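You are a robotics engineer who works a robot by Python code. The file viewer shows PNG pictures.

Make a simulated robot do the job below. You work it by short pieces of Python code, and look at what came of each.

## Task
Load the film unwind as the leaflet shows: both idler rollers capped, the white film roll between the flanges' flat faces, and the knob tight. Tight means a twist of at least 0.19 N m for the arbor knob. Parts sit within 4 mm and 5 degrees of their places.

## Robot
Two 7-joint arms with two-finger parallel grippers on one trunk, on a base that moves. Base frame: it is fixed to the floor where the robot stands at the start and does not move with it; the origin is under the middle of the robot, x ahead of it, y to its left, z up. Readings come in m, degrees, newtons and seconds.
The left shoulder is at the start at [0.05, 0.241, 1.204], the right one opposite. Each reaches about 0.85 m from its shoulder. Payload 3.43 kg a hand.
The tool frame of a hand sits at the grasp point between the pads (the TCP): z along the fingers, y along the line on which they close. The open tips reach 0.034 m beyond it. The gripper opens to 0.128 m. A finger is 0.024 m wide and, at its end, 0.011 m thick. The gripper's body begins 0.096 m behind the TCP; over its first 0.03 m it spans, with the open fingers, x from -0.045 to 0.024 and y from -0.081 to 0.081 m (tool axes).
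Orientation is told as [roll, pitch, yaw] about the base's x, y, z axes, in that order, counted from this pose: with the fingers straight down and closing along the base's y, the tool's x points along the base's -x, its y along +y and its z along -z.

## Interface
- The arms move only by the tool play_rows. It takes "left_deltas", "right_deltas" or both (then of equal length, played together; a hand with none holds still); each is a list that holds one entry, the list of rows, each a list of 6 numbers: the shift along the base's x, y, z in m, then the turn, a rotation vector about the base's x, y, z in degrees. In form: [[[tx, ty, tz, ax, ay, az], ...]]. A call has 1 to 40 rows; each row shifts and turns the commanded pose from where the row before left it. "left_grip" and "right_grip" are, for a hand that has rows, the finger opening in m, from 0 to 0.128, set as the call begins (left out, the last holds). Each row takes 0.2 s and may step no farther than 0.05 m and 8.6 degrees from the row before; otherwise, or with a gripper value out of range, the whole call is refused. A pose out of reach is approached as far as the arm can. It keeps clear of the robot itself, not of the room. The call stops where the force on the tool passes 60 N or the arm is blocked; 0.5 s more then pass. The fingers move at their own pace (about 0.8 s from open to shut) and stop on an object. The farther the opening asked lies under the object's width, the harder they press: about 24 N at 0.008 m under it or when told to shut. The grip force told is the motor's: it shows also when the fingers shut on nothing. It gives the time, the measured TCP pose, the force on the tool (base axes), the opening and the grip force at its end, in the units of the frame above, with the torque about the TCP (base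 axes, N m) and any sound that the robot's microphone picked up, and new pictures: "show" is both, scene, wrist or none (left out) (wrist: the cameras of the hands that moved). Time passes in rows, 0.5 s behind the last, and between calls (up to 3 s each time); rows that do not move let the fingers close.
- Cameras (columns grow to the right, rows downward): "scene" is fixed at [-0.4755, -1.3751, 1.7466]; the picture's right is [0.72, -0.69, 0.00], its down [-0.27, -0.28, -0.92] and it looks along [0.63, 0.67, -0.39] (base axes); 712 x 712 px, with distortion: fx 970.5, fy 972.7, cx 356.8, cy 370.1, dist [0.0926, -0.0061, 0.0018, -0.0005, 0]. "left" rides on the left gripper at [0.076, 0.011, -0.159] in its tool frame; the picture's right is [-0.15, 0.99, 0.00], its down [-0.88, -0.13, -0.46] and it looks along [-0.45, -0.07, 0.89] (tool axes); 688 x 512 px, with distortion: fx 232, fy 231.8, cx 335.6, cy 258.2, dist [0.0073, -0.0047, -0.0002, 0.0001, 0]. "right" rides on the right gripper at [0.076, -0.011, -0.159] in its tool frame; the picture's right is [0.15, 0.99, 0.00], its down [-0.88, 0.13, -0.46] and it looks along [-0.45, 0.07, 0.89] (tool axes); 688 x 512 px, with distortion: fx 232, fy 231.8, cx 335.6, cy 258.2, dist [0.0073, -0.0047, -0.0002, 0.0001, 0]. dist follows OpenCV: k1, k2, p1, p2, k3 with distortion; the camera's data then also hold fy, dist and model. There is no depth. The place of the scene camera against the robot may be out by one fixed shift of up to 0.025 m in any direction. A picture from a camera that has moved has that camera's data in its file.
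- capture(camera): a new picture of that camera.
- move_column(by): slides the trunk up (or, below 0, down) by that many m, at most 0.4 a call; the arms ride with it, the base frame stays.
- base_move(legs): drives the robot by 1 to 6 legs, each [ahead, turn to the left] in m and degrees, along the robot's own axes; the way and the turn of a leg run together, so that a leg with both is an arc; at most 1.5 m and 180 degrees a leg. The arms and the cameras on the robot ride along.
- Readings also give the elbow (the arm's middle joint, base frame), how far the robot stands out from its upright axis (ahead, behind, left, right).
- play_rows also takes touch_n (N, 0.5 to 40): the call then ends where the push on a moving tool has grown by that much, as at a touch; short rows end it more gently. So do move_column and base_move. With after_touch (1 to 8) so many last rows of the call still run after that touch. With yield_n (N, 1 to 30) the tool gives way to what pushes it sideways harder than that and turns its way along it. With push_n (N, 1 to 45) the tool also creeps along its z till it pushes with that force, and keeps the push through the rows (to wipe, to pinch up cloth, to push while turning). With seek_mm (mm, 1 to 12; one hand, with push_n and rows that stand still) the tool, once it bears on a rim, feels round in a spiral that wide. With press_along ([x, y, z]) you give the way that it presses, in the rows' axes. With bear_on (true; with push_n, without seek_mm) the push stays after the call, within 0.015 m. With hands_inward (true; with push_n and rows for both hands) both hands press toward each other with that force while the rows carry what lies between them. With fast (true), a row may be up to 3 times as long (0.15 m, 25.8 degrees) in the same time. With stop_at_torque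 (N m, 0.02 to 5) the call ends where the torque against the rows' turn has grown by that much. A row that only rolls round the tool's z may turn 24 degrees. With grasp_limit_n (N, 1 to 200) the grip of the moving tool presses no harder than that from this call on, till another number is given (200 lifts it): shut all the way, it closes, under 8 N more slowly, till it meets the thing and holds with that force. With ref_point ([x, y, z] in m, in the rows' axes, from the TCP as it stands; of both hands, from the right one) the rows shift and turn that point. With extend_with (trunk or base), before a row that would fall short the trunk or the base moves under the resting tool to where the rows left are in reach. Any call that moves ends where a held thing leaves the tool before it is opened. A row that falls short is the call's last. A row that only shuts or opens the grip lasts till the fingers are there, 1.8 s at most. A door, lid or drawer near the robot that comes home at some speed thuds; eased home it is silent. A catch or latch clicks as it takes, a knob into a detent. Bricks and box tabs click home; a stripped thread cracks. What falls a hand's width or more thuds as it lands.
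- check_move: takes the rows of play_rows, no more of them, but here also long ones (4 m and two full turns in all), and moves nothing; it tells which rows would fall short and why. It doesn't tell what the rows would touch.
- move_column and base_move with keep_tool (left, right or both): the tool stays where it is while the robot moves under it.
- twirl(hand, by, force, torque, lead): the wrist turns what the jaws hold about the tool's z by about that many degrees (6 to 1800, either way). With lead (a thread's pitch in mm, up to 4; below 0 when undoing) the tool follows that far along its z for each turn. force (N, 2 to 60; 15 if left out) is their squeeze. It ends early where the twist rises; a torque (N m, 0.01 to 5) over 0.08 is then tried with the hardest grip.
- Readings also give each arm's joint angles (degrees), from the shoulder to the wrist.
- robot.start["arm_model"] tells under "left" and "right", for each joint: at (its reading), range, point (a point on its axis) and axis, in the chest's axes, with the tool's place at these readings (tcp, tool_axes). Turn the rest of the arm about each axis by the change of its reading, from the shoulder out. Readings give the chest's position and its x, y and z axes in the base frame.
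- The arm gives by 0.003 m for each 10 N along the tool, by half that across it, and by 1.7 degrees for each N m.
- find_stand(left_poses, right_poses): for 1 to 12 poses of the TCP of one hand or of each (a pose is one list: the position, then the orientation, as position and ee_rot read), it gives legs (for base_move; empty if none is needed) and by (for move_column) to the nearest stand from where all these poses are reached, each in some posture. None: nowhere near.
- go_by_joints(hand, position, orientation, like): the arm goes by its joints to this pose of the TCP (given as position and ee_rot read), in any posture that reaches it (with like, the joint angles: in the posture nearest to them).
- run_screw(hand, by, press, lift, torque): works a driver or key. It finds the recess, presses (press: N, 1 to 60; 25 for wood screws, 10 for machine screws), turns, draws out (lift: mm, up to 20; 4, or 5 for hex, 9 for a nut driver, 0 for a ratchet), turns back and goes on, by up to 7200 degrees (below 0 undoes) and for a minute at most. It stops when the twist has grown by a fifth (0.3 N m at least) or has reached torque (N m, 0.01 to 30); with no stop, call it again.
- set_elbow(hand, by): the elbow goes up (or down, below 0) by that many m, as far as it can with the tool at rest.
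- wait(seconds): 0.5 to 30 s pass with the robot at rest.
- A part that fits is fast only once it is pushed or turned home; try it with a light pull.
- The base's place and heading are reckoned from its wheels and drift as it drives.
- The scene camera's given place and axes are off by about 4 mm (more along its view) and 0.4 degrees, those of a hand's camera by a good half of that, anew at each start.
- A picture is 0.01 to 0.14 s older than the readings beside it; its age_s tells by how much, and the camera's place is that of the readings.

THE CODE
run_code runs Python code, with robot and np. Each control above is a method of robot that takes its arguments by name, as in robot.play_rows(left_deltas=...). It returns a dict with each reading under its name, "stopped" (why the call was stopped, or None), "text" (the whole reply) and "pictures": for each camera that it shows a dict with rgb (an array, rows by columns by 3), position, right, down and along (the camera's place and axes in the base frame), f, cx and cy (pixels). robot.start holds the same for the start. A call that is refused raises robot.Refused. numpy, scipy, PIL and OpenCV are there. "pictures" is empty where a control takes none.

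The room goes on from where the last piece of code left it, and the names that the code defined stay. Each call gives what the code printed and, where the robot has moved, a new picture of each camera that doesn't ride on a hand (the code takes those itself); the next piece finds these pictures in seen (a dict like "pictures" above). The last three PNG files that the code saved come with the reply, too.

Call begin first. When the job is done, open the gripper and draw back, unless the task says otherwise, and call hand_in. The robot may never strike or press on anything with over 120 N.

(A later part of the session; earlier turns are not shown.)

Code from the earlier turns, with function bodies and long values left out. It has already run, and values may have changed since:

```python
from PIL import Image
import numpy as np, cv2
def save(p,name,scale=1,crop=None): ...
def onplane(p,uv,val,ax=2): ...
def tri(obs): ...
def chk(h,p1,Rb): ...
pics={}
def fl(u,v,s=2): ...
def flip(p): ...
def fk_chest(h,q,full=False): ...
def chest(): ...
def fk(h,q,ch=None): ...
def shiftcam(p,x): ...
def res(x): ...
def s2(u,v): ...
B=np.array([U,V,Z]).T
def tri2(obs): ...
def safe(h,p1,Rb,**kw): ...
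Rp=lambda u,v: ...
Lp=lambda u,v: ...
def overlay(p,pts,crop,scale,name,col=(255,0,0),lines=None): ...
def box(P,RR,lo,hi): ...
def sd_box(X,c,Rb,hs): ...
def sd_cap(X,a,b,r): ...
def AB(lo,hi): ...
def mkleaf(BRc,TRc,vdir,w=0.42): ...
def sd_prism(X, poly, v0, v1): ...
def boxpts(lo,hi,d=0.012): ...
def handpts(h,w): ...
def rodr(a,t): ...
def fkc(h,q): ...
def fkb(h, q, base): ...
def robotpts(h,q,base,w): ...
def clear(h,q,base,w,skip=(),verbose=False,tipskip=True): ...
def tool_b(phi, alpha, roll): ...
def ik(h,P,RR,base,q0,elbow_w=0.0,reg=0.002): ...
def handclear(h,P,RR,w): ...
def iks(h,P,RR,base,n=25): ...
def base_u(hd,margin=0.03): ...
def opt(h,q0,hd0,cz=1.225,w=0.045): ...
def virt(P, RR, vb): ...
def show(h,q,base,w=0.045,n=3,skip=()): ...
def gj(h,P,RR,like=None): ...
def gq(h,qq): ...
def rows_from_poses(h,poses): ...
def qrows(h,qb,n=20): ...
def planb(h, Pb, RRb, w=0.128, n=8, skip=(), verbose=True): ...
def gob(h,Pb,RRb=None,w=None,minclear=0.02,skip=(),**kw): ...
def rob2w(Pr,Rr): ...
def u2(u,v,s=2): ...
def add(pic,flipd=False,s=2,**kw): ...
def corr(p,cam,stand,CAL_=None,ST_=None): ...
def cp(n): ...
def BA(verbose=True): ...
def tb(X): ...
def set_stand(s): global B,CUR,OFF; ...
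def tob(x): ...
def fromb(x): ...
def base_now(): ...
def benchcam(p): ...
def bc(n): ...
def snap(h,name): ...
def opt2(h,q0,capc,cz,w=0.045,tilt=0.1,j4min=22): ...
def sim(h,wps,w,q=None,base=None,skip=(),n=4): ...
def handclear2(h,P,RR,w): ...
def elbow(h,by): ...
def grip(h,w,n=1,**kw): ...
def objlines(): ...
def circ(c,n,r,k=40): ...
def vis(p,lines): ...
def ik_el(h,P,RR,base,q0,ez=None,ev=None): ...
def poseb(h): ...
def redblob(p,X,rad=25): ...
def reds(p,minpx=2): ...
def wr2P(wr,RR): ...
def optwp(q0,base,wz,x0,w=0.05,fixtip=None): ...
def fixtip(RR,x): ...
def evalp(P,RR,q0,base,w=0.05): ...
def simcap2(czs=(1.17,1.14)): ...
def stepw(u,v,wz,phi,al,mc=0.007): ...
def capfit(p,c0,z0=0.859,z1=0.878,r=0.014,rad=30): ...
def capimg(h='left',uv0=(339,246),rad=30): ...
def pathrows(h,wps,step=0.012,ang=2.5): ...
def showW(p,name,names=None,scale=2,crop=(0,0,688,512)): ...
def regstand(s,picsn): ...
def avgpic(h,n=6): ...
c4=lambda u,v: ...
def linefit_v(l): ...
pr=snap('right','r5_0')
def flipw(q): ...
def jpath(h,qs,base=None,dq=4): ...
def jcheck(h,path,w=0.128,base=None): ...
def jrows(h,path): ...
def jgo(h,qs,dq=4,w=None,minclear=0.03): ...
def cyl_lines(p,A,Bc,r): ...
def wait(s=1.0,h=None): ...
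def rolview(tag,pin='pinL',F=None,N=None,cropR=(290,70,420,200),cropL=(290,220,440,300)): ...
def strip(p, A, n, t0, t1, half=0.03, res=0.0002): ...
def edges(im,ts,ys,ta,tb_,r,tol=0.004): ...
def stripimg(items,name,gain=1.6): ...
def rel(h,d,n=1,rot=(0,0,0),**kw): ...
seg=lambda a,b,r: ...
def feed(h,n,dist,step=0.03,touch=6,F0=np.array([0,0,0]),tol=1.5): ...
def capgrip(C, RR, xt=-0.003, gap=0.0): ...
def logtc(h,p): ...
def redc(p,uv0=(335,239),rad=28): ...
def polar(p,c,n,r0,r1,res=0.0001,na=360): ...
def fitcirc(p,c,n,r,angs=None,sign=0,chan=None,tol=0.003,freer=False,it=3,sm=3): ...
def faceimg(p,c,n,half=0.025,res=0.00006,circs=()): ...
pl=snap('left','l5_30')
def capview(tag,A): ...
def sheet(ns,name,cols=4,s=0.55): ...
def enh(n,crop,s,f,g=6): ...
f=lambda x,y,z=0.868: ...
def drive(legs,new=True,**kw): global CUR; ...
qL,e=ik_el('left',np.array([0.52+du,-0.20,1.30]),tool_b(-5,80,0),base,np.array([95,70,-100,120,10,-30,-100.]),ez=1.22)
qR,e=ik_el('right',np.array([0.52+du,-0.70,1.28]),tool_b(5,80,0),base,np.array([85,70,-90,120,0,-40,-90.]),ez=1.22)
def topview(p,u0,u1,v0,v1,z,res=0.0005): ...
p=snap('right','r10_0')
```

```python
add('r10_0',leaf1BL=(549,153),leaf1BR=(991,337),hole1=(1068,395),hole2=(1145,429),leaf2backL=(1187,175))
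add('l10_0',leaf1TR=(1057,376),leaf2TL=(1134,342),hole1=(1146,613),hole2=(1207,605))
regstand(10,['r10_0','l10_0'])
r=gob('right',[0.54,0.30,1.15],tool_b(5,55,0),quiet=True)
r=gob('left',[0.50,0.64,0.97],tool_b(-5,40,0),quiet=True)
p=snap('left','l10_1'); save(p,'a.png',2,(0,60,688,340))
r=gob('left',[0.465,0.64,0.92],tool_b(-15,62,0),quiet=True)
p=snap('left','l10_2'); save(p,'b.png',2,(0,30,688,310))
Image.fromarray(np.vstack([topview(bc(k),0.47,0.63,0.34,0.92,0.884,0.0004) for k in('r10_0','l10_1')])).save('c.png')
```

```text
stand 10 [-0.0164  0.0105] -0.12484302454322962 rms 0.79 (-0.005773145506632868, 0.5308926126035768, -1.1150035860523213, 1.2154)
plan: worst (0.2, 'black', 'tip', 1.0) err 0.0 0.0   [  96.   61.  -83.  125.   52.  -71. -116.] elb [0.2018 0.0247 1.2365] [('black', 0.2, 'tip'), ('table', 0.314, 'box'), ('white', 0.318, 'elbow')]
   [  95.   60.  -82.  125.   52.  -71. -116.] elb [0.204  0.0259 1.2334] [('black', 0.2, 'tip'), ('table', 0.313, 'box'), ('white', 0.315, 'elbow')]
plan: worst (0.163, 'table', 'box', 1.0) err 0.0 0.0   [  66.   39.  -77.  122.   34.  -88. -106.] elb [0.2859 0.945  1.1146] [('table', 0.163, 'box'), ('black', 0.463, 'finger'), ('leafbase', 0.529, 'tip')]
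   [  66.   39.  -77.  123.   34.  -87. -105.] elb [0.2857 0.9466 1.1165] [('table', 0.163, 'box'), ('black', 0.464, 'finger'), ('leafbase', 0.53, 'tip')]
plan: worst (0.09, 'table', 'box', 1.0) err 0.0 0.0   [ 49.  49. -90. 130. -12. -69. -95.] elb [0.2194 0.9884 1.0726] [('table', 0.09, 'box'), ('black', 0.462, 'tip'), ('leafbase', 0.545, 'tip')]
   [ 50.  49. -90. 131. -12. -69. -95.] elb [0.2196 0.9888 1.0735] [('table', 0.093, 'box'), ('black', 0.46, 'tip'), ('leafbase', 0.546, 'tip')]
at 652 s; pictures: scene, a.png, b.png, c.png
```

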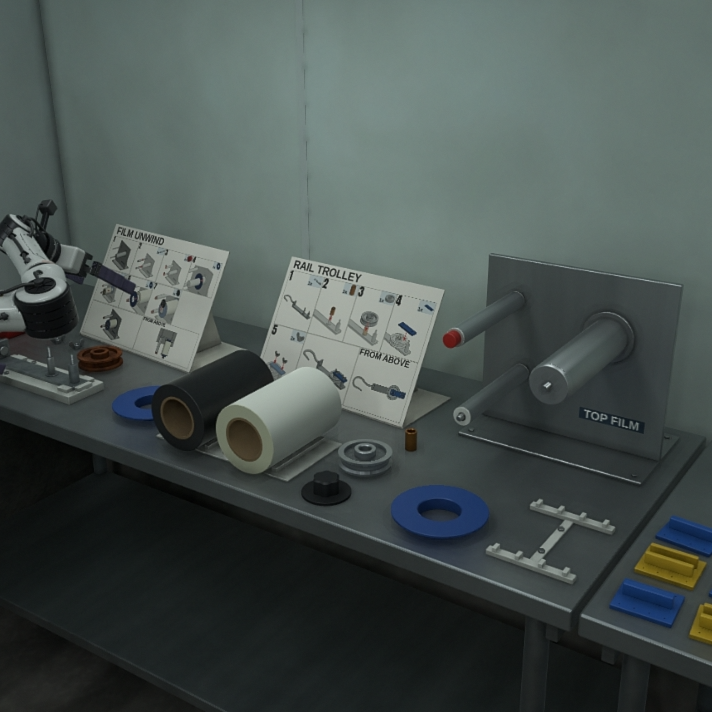

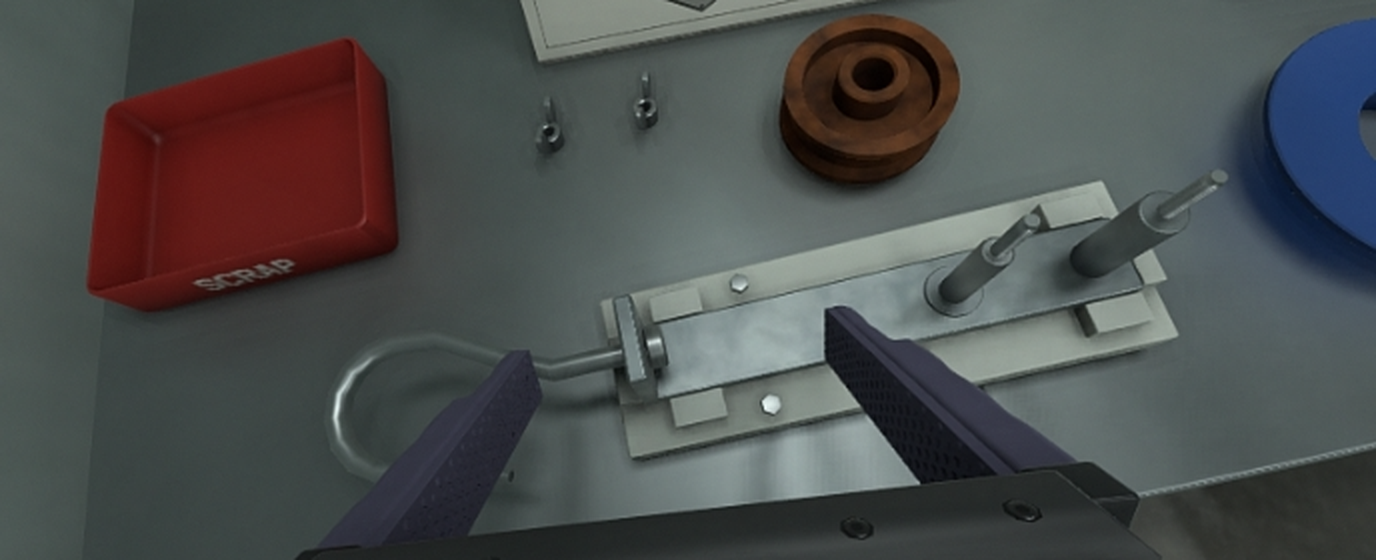

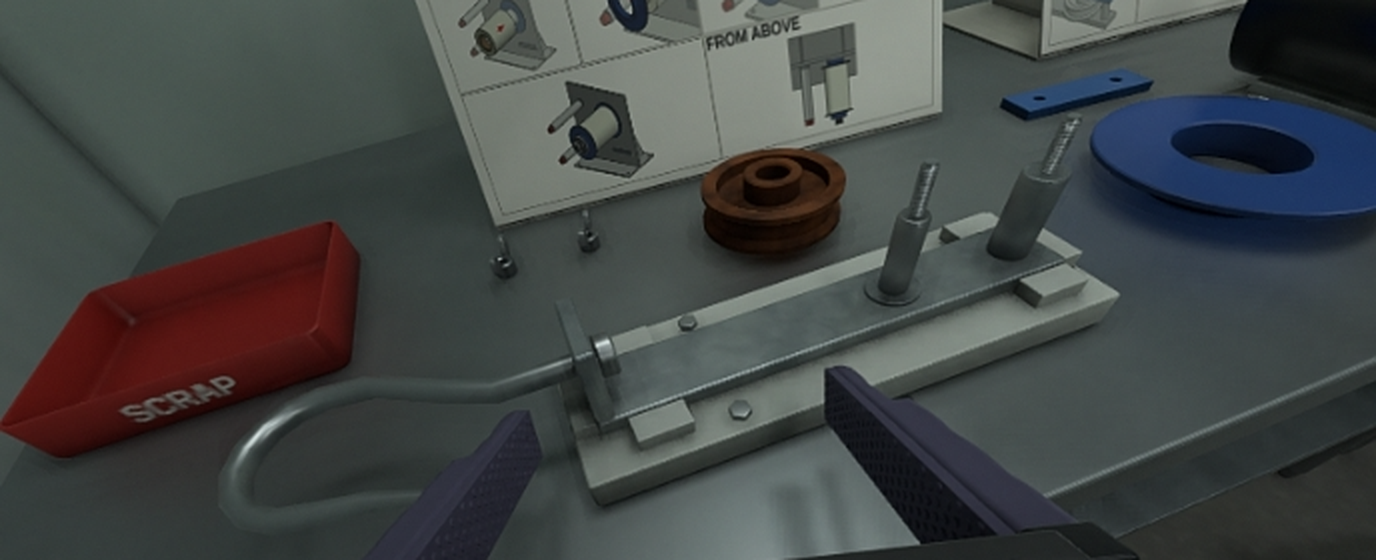

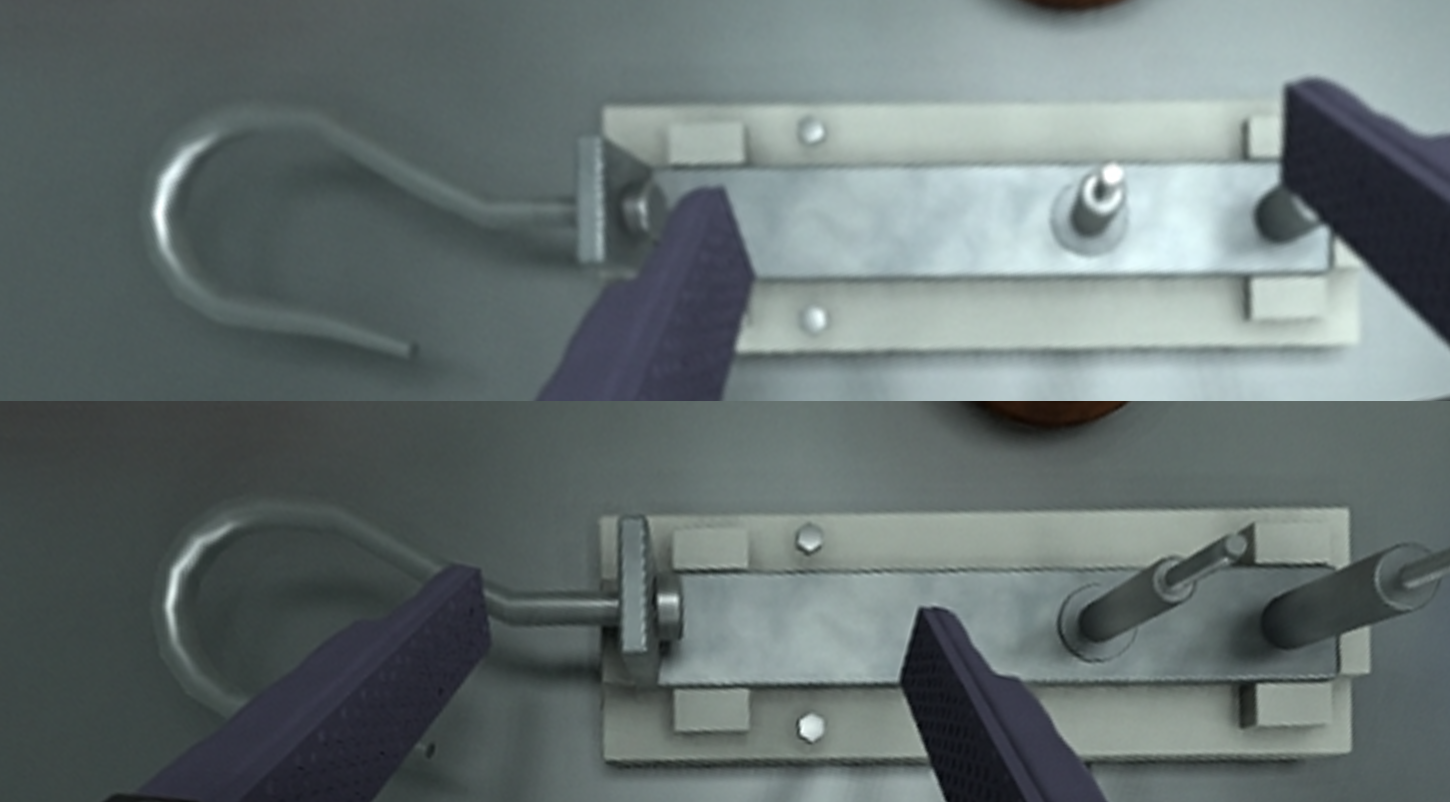

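```python
pa,pb,pc=bc('l10_1'),bc('l10_2'),bc('r10_0')
A=lambda x,y:(pa,(u2(x,y)[0],u2(x,y)[1]+60)); Bq=lambda x,y:(pb,(u2(x,y)[0],u2(x,y)[1]+30)); Cq=lambda x,y:(pc,u2(x,y))
for n,o in dict(bend=[A(545,368),Bq(495,392),Cq(405,408)],cornerL=[A(659,398),Bq(615,421)],cornerR=[A(1143,287),Bq(1066,259),Cq(820,565)],stud2=[A(1218,177),Bq(1075,118)],stud1=[A(1032,220),Bq(932,166),Cq(723,486)],nestFL=[A(631,457),Bq(592,490)],nestFR=[A(1178,336),Bq(1120,291),Cq(826,608)],bolt=[A(770,405),Bq(740,409),Cq(548,511)],tip=[A(510,476),Cq(324,459)]).items(): print(n,*tri(o))
zh=tri([A(545,368),Bq(495,392),Cq(405,408)])[0][2]
for o in (A(326,412),Bq(219,485),Cq(204,365)): print(onplane(*o,zh))
Image.fromarray(np.vstack([topview(bc(k),0.47,0.63,0.62,0.92,zh,0.0003) for k in('r10_0','l10_1')])).save('c.png')
```

```text
bend [0.5396 0.7079 0.9087] [array([ 3.5, -0.3]), array([0.3, 1.3]), array([-2.8, -1.9])]
cornerL [0.5154 0.6568 0.8888] [array([-0.7,  0. ]), array([ 0.8, -0.1])]
cornerR [0.5208 0.3889 0.8873] [array([-0.9, -1.6]), array([-0.3,  0. ]), array([-0.1,  1.4])]
stud2 [0.5403 0.4091 0.9553] [array([-1.,  0.]), array([ 0.8, -0.4])]
stud1 [0.5405 0.4843 0.9544] [array([-1.7,  0. ]), array([ 0.1, -0.8]), array([0.4, 0.8])]
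nestFL [0.4872 0.6791 0.8792] [array([-0.1,  0. ]), array([ 0.1, -0. ])]
nestFR [0.4926 0.3739 0.8784] [array([-0.3, -2.1]), array([0.8, 0.5]), array([-0.6,  0.8])]
bolt [0.501  0.5956 0.8818] [array([-0. , -1.4]), array([0.4, 0.5]), array([-0.5,  0.6])]
tip [0.4877 0.7374 0.9104] [array([-0.6, -1. ]), array([0.1, 0.9])]
[0.5428 0.8369 0.9087]
[0.5405 0.8395 0.9087]
[0.5251 0.8352 0.9087]
at 652 s; pictures: c.png
```

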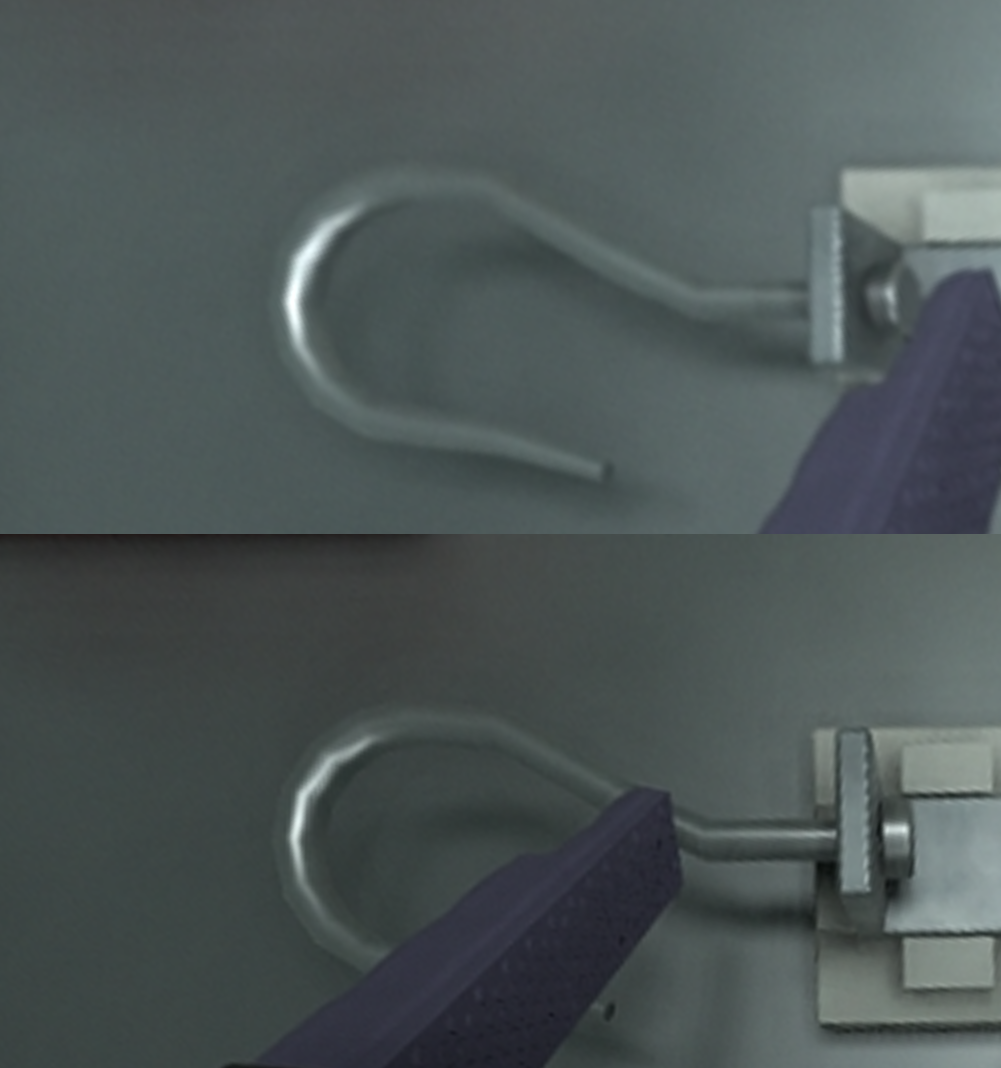

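```python
Rh=tool_b(0,30,0); Hk=np.array([0.540,0.8315,0.909]); Ph=Hk-Rh[:,2]*0.015
r=gob('left',[0.48,0.70,0.98],tool_b(-5,40,0),quiet=True,grip=0.04)
r=gob('left',Ph+[-0.01,0,0.045],Rh,quiet=True)
r=grip('left',0.036,quiet=True)
p=snap('left','l10_3'); overlay(p,[Hk],(240,140,440,320),5,'a.png')
r=gob('left',Ph,Rh,quiet=True,step=0.006,touch_n=3)
p=snap('left','l10_4'); overlay(p,[Hk],(240,140,440,320),5,'b.png')
```

```text
plan: worst (0.103, 'table', 'box', 0.12) err 0.0 0.0   [  67.   52.  -77.  131.   38.  -83. -107.] elb [0.2442 1.001  1.1403] [('table', 0.176, 'box'), ('black', 0.524, 'finger'), ('leafbase', 0.591, 'tip')]
   [  67.   52.  -77.  130.   38.  -83. -107.] elb [0.2446 1.0004 1.1395] [('table', 0.176, 'box'), ('black', 0.524, 'finger'), ('leafbase', 0.591, 'tip')]
plan: worst (0.175, 'table', 'box', 0.25) err 0.0 0.0   [  69.   66.  -73.  115.   58.  -72. -128.] elb [0.1912 1.0433 1.1683] [('table', 0.176, 'box'), ('wall', 0.61, 'tip'), ('black', 0.67, 'body')]
   [  68.   66.  -72.  115.   58.  -72. -128.] elb [0.1902 1.0436 1.167 ] [('table', 0.176, 'box'), ('wall', 0.612, 'tip'), ('black', 0.67, 'body')]
plan: worst (0.131, 'table', 'box', 1.0) err 0.0 0.0   [  64.   63.  -75.  110.   53.  -66. -127.] elb [0.1966 1.0371 1.1518] [('table', 0.131, 'box'), ('wall', 0.6, 'tip'), ('shelf', 0.647, 'tip')]
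   [  66.   64.  -77.  110.   53.  -66. -127.] elb [0.197  1.0376 1.1553] [('table', 0.13, 'box'), ('wall', 0.601, 'tip'), ('shelf', 0.645, 'tip')]
at 659 s; pictures: scene, a.png, b.png
```

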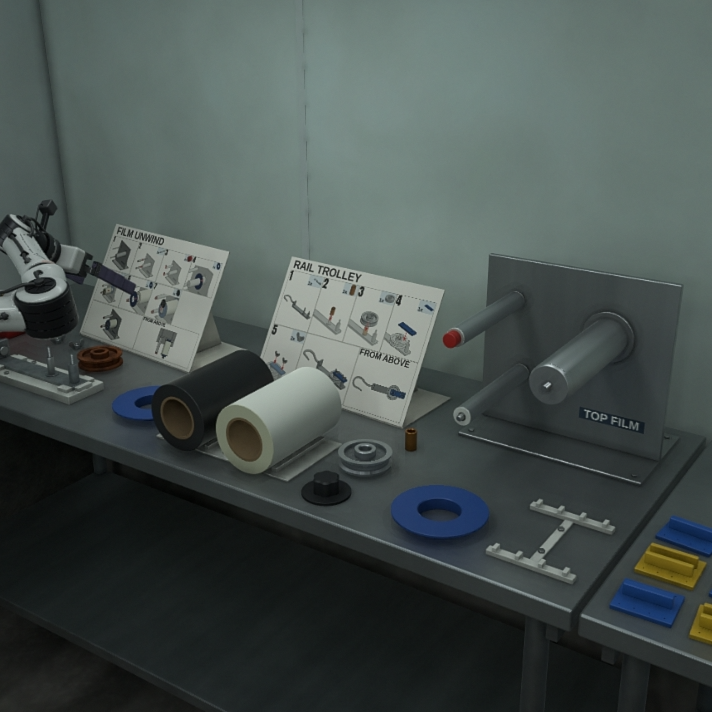

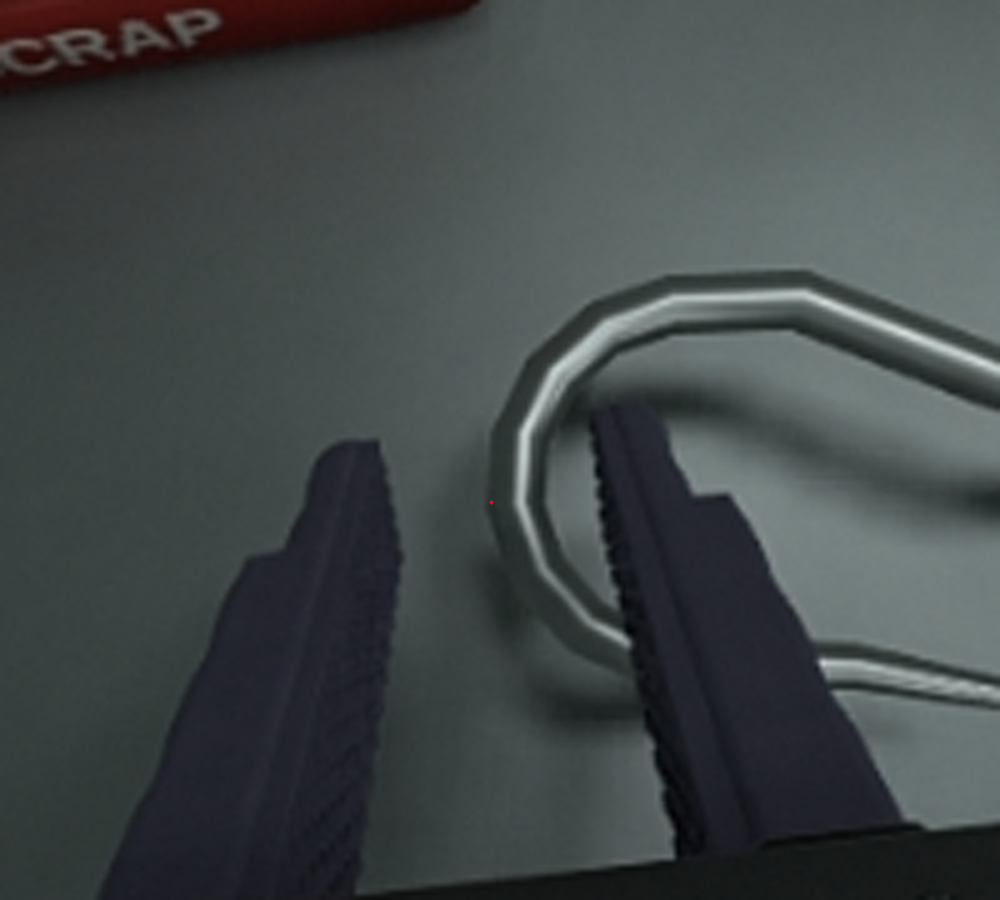

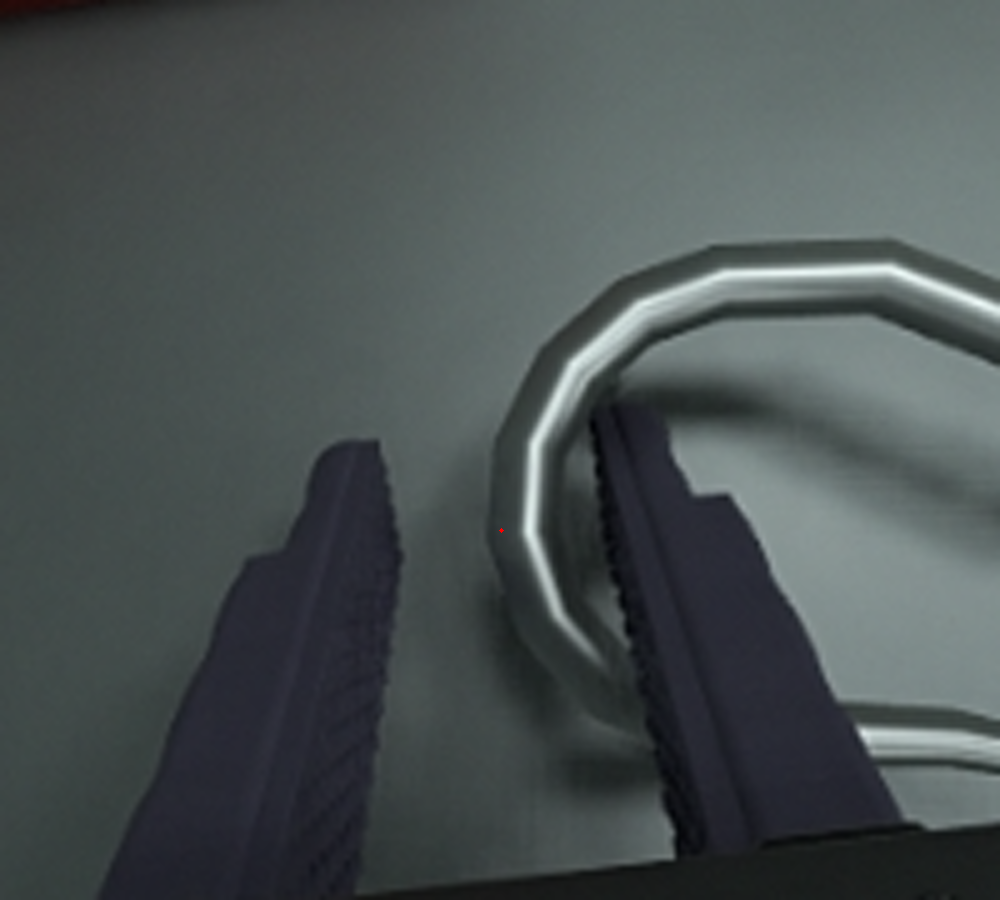

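```python
r=rel('left',[0.002,-0.0055,0],3)
r=grip('left',0.0,quiet=True,grasp_limit_n=14); wait(0.5,'left')
p0=snap('left','l10_5')
for i in range(7):
    r=rel('left',[0,0,0.001],1); F=B.T@np.array(r['left_wrist_force'])
    if F[2]<-10: break
wait(1.0,'left'); nup=i+1
p1=snap('left','l10_6')
save(np.vstack([p['rgb'][150:320,250:688] for p in(p0,p1)]),'a.png',3)
```

```text
left P [0.5349 0.8262 0.9199] F [-1.   0.3 -1. ] T [-0.01 -0.04 -0.04] w 0.0358  
left P [0.5349 0.8259 0.92  ] F [-0.78 -2.23 -0.1 ] T [-0.027  0.067 -0.24 ] w 0.0161 gf 13.5 
left P [0.5349 0.8259 0.92  ] F [ 0.5 -2.7 -1.9] T [-0.04  0.03 -0.18] w 0.016  
left P [0.5349 0.8259 0.92  ] F [-1.4 -3.6 -2.7] T [-0.07  0.06 -0.23] w 0.016  
left P [0.5349 0.826  0.92  ] F [-0.6 -4.  -4.3] T [-0.04  0.07 -0.23] w 0.016  
left P [0.5348 0.8259 0.9203] F [ 0.1 -3.5 -5.9] T [-0.06  0.08 -0.19] w 0.016  
left P [0.5328 0.825  0.9197] F [-0.2 -5.1 -6.1] T [ 0.02  0.11 -0.18] w 0.016  
left P [0.5327 0.825  0.92  ] F [-1.1 -4.4 -6.5] T [-0.04  0.11 -0.25] w 0.016  
left P [0.5348 0.8257 0.9241] F [-1.1 -3.8 -8.3] T [ 0.07  0.17 -0.23] w 0.016  
left P [0.5348 0.8258 0.9241] F [-0.93 -3.95 -7.9 ] T [ 0.038  0.186 -0.23 ] w 0.016 gf 13.3
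at 666 s; pictures: scene, a.png
```

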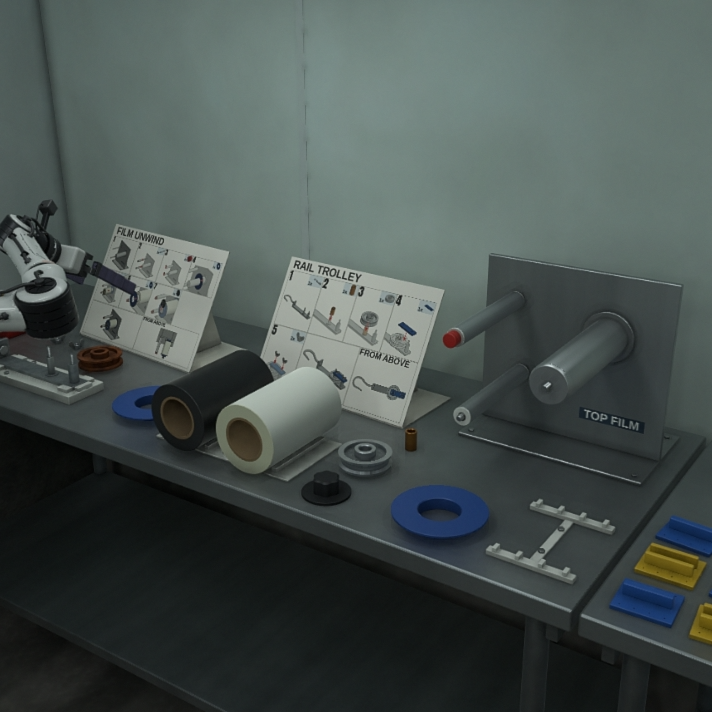

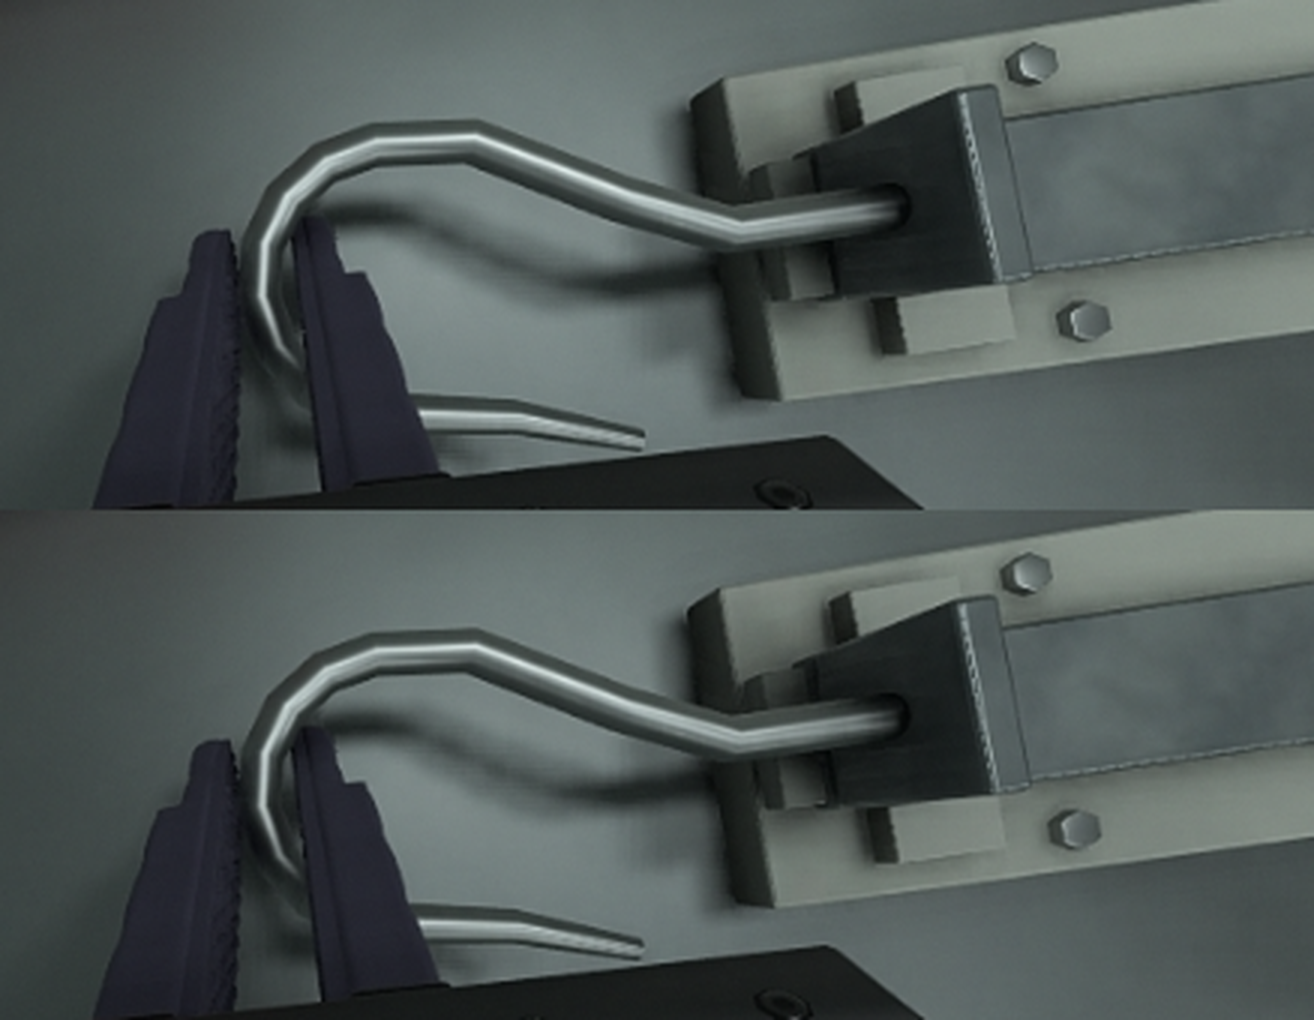

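```python
r=rel('left',[0,0,-0.001*nup],nup); wait(0.5,'left')
r=grip('left',0.034,quiet=True,grasp_limit_n=200)
r=rel('left',[-0.02,0.002,0.05],6)
r=gob('left',[0.50,0.70,1.02],tool_b(-5,40,0),quiet=True,grip=0.128)
p=snap('left','l10_7')
Image.fromarray(np.vstack([topview(bc(k),0.47,0.63,0.34,0.92,0.888,0.0004) for k in('l10_1','l10_7')])).save('c.png')
```

```text
left P [0.5334 0.8261 0.921 ] F [-1.  -4.  -1.2] T [ 0.07  0.2  -0.17] w 0.016  
left P [0.5334 0.8261 0.921 ] F [-1.28 -2.94 -1.17] T [ 0.032  0.157 -0.2  ] w 0.016 gf 13.3 
left P [0.5151 0.8297 0.9713] F [-0.5  0.2  0.6] T [ 0.02 -0.04 -0.03] w 0.0342  
plan: worst (0.185, 'table', 'box', 0.12) err 0.0 0.0   [  73.   51.  -74.  128.   46.  -84. -110.] elb [0.2551 0.996  1.1602] [('table', 0.213, 'box'), ('black', 0.56, 'body'), ('wall', 0.627, 'tip')]
   [  73.   51.  -74.  127.   46.  -84. -111.] elb [0.2573 0.9938 1.1583] [('table', 0.214, 'box'), ('black', 0.558, 'body'), ('leafbase', 0.625, 'tip')]
at 672 s; pictures: scene, c.png
```

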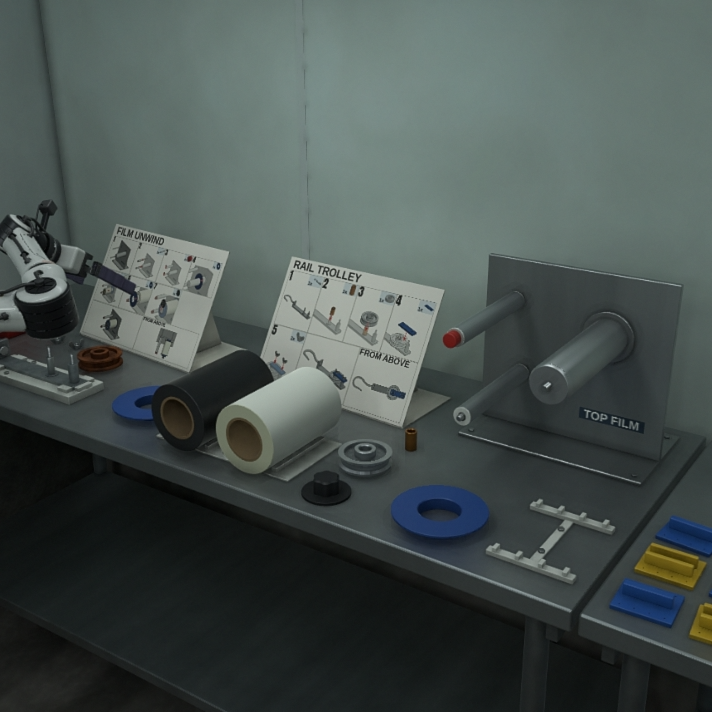

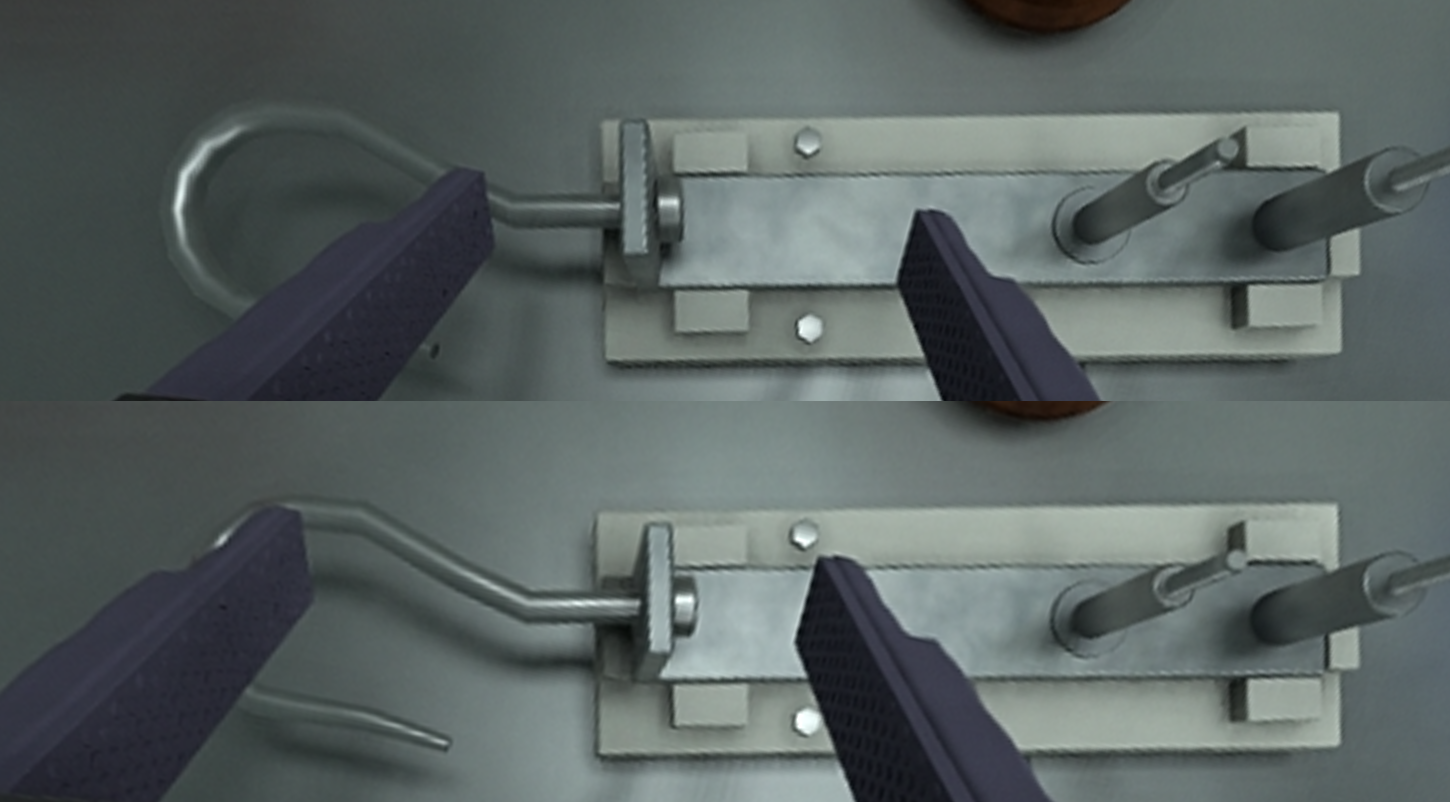

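```python
r=gob('left',[0.54,0.76,1.2],tool_b(-5,65,0),quiet=True)
r=jgo('left',[qL],dq=3); r=jgo('right',[qR],dq=3)
r=drive([[-0.25,0],[0,-134],[0.9,0],[0,-45]])
pl=snap('left','t1l'); pr=snap('right','t1r'); save(pl,'a.png',2,(0,0,688,360)); save(pr,'b.png',2,(0,0,688,360))
```

```text
plan: worst (0.231, 'table', 'box', 0.12) err 0.0 0.0   [  82.   64.  -62.  131.   44.  -76. -118.] elb [0.2074 1.0375 1.2044] [('table', 0.338, 'elbow'), ('wall', 0.578, 'tip'), ('black', 0.627, 'tip')]
   [  81.   64.  -62.  132.   43.  -75. -118.] elb [0.2033 1.0398 1.2065] [('table', 0.342, 'elbow'), ('wall', 0.58, 'tip'), ('black', 0.627, 'tip')]
jplan 2 (0.348, 'table', 'elbow', array([  83.,   65.,  -60.,  131.,   41.,  -72., -118.]))
Traceback (most recent call last):
  File "code171", line 2, in <module>
    r=jgo('left',[qL],dq=3); r=jgo('right',[qR],dq=3)
  File "code115", line 13, in jgo
    r=play(h,rows[:40],quiet=True); rows=rows[40:]
  File "code5", line 5, in play
    r=robot.play_rows(**a,**kw); upd(r)
Refused: row 1 steps farther than a row can; nothing moved
at 673 s; pictures: scene
```

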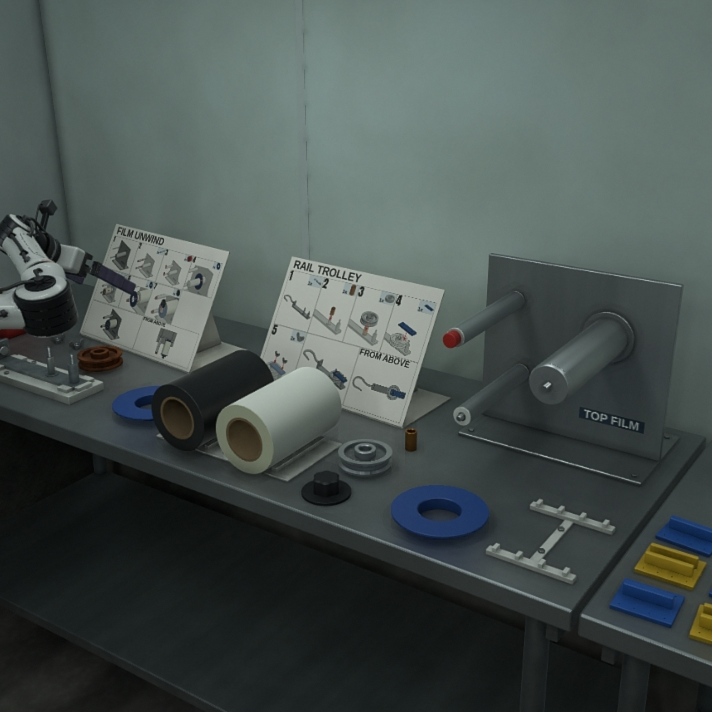

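```python
_jrows0=jrows
def jrows(h,path):
    out=[]
    for r_ in _jrows0(h,path):
        n=int(max(1,np.ceil(np.linalg.norm(r_[:3])/0.035),np.ceil(np.linalg.norm(r_[3:])/7)))
        out+=[[x/n for x in r_]]*n
    return out
r=jgo('left',[qL],dq=3); r=jgo('right',[qR],dq=3)
r=drive([[-0.25,0],[0,-134],[0.9,0],[0,-45]])
pl=snap('left','t1l'); pr=snap('right','t1r'); save(pl,'a.png',2,(0,0,688,360)); save(pr,'b.png',2,(0,0,688,360))
```

```text
jplan 2 (0.348, 'table', 'elbow', array([  83.,   65.,  -60.,  131.,   41.,  -72., -118.]))
   [  85.   65.  -57.  130.   38.  -70. -118.] elb [0.2022 1.0407 1.2184] [('table', 0.353, 'elbow'), ('wall', 0.569, 'tip'), ('black', 0.679, 'finger')]
jplan 7 (0.211, 'black', 'tip', array([  93.,   61.,  -79.,  126.,   48.,  -70., -115.]))
   [  96.   69.  -74.  130.   36.  -62. -113.] elb [0.1618 0.0038 1.2403] [('black', 0.296, 'tip'), ('white', 0.34, 'elbow'), ('table', 0.393, 'elbow')]
stand 11 [ -0.8932  -0.0527 178.4243   1.222 ] None  [0.597, 0.28, 0.582, 0.587]
at 691 s; pictures: scene, a.png, b.png
```

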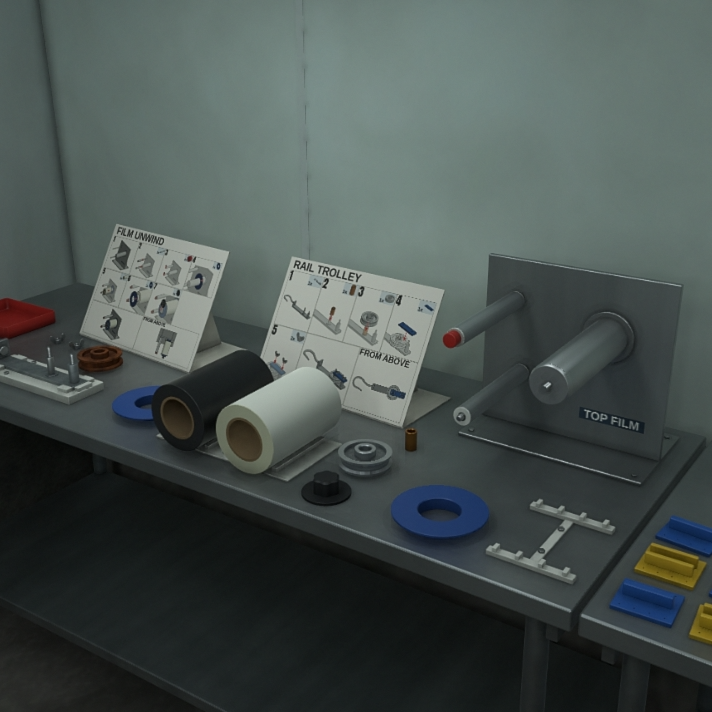

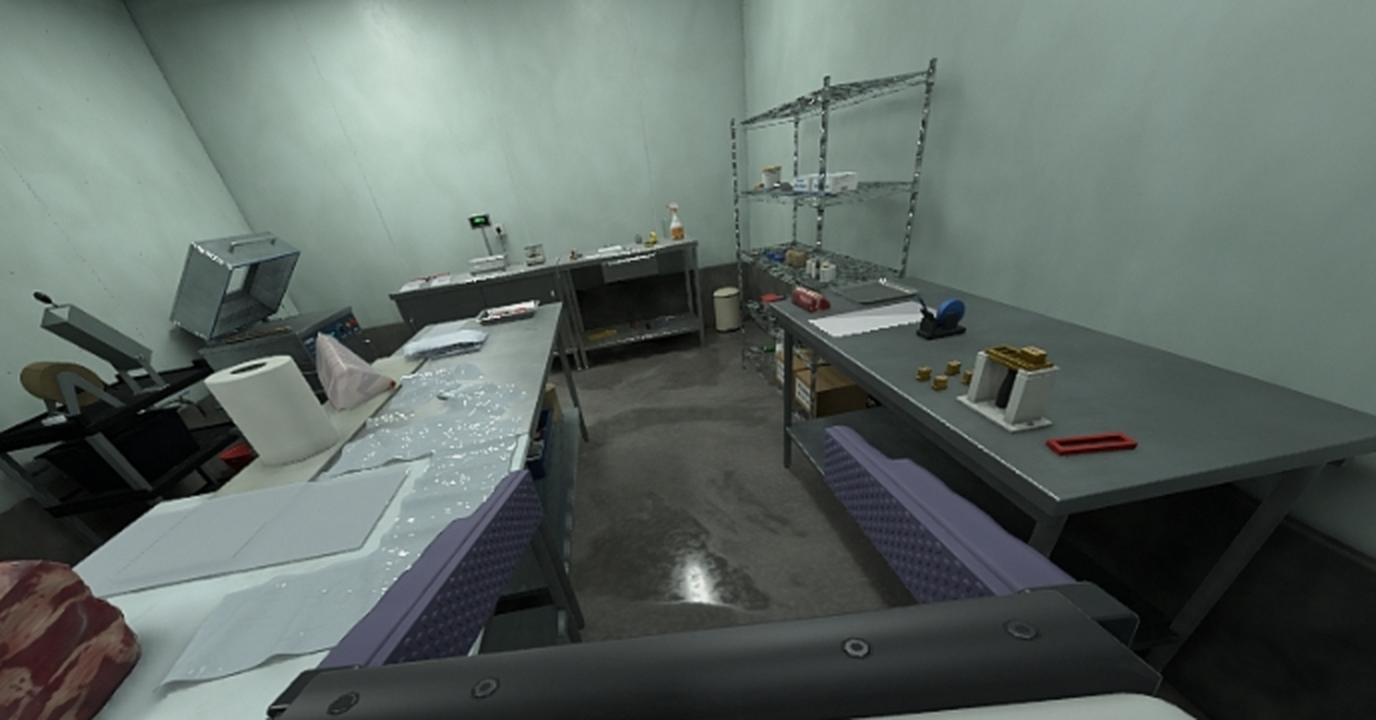

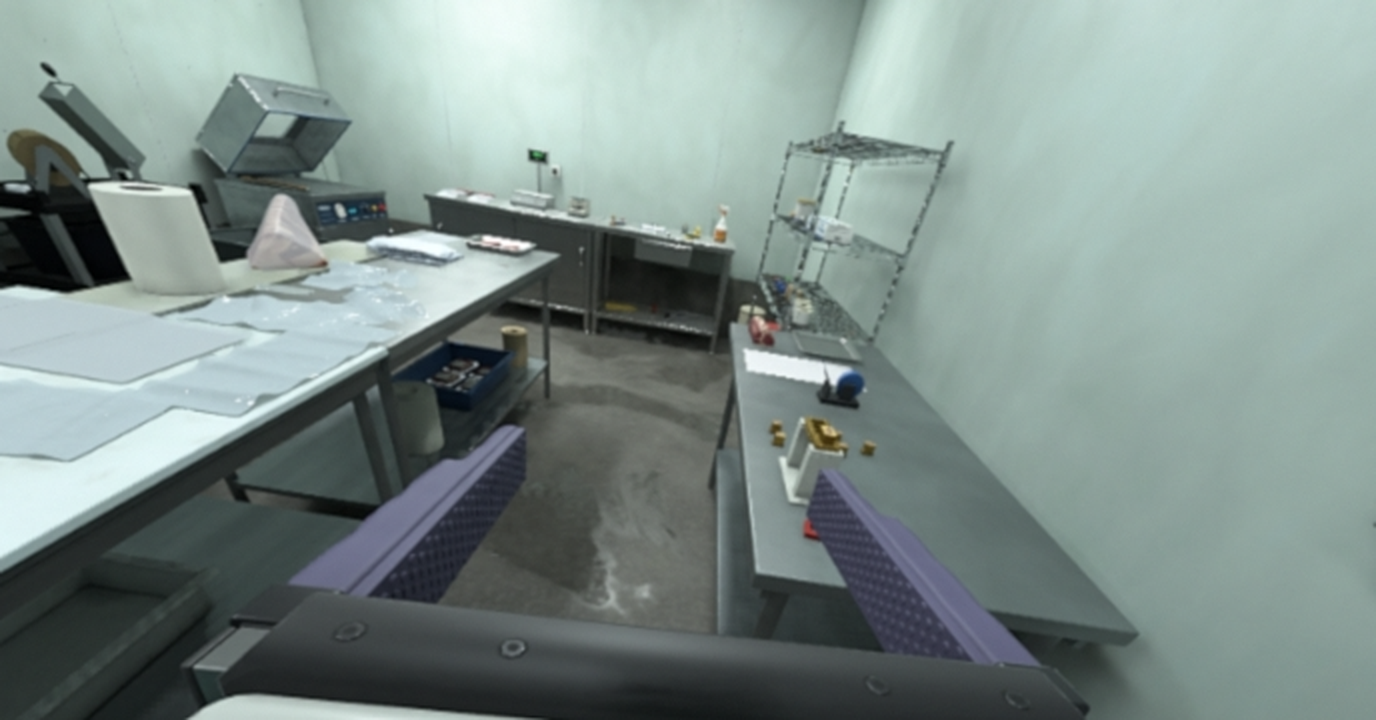

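```python
pr=bc('t1r'); pl=bc('t1l')
for uv,z in [((755,575),0.86),((730,323),0.86),((0,562),0.9),((385,347),0.9),((560,256),0.9),((712,487),0),((548,398),0)]: print(uv,onplane(pr,u2(*uv),z))
for uv,z in [((1059,503),0.86),((771,304),0.86),((582,640),0),((787,467),0),((745,372),0),((814,420),0)]: print('L',uv,onplane(pl,u2(*uv),z))
save(pics['t1r'],'c.png',3,(0,200,300,400))
```

```text
(755, 575) [-1.878   0.3821  0.86  ]
(730, 323) [-3.5275  0.3611  0.86  ]
(0, 562) [-1.6315 -0.5537  0.9   ]
(385, 347) [-2.4671 -0.5801  0.9   ]
(560, 256) [-4.1441 -0.5922  0.9   ]
(712, 487) [-3.4954  0.4525  0.    ]
(548, 398) [-4.2625 -0.7071  0.    ]
L (1059, 503) [-1.8803  0.3757  0.86  ]
L (771, 304) [-3.5233  0.3663  0.86  ]
L (582, 640) [-2.5296 -0.6934  0.    ]
L (787, 467) [-3.4859  0.4372  0.    ]
L (745, 372) [-5.0331  0.5898  0.    ]
L (814, 420) [-3.9791  0.7773  0.    ]
at 691 s; pictures: c.png
```

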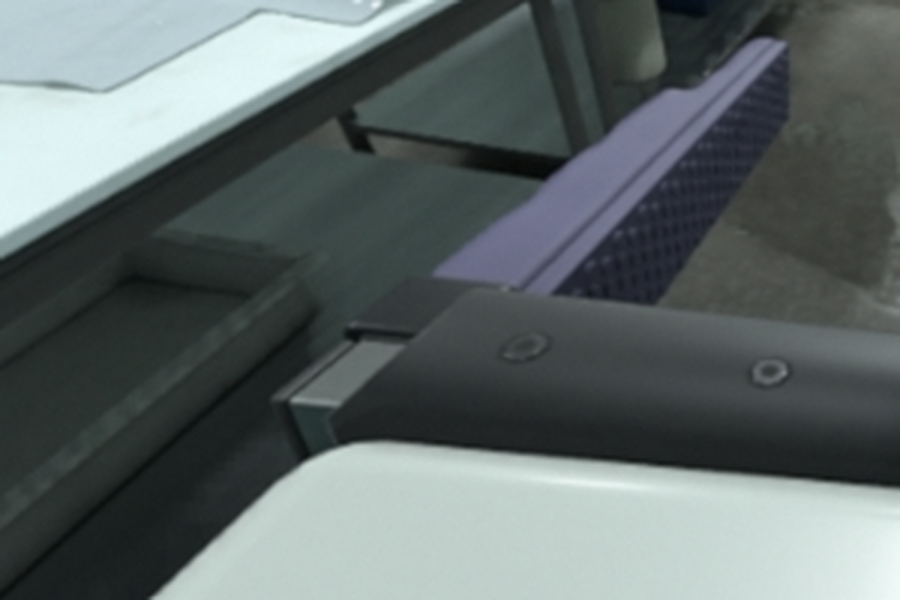

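```python
r=drive([[0,3.8],[1.3,0],[0,-2]])
pl=snap('left','t2l'); pr=snap('right','t2r'); save(np.vstack([pl['rgb'][:330],pr['rgb'][:330]]),'a.png',2)
b=base_now(); assert not r['stopped'] and abs(b[1]+0.1)<0.08
hd=(b[2]+360)%360-180
r=drive([[0,-hd],[1.45,0]])
pl=snap('left','t3l'); pr=snap('right','t3r'); save(np.vstack([pl['rgb'][:330],pr['rgb'][:330]]),'b.png',2)
```

```text
stand 12 [  -2.1751   -0.0983 -179.889     1.2202] None  [0.597, 0.28, 0.582, 0.587]
stand 13 [  -3.6411   -0.1177 -178.9923    1.2213] None  [0.597, 0.28, 0.582, 0.587]
at 706 s; pictures: scene, a.png, b.png
```

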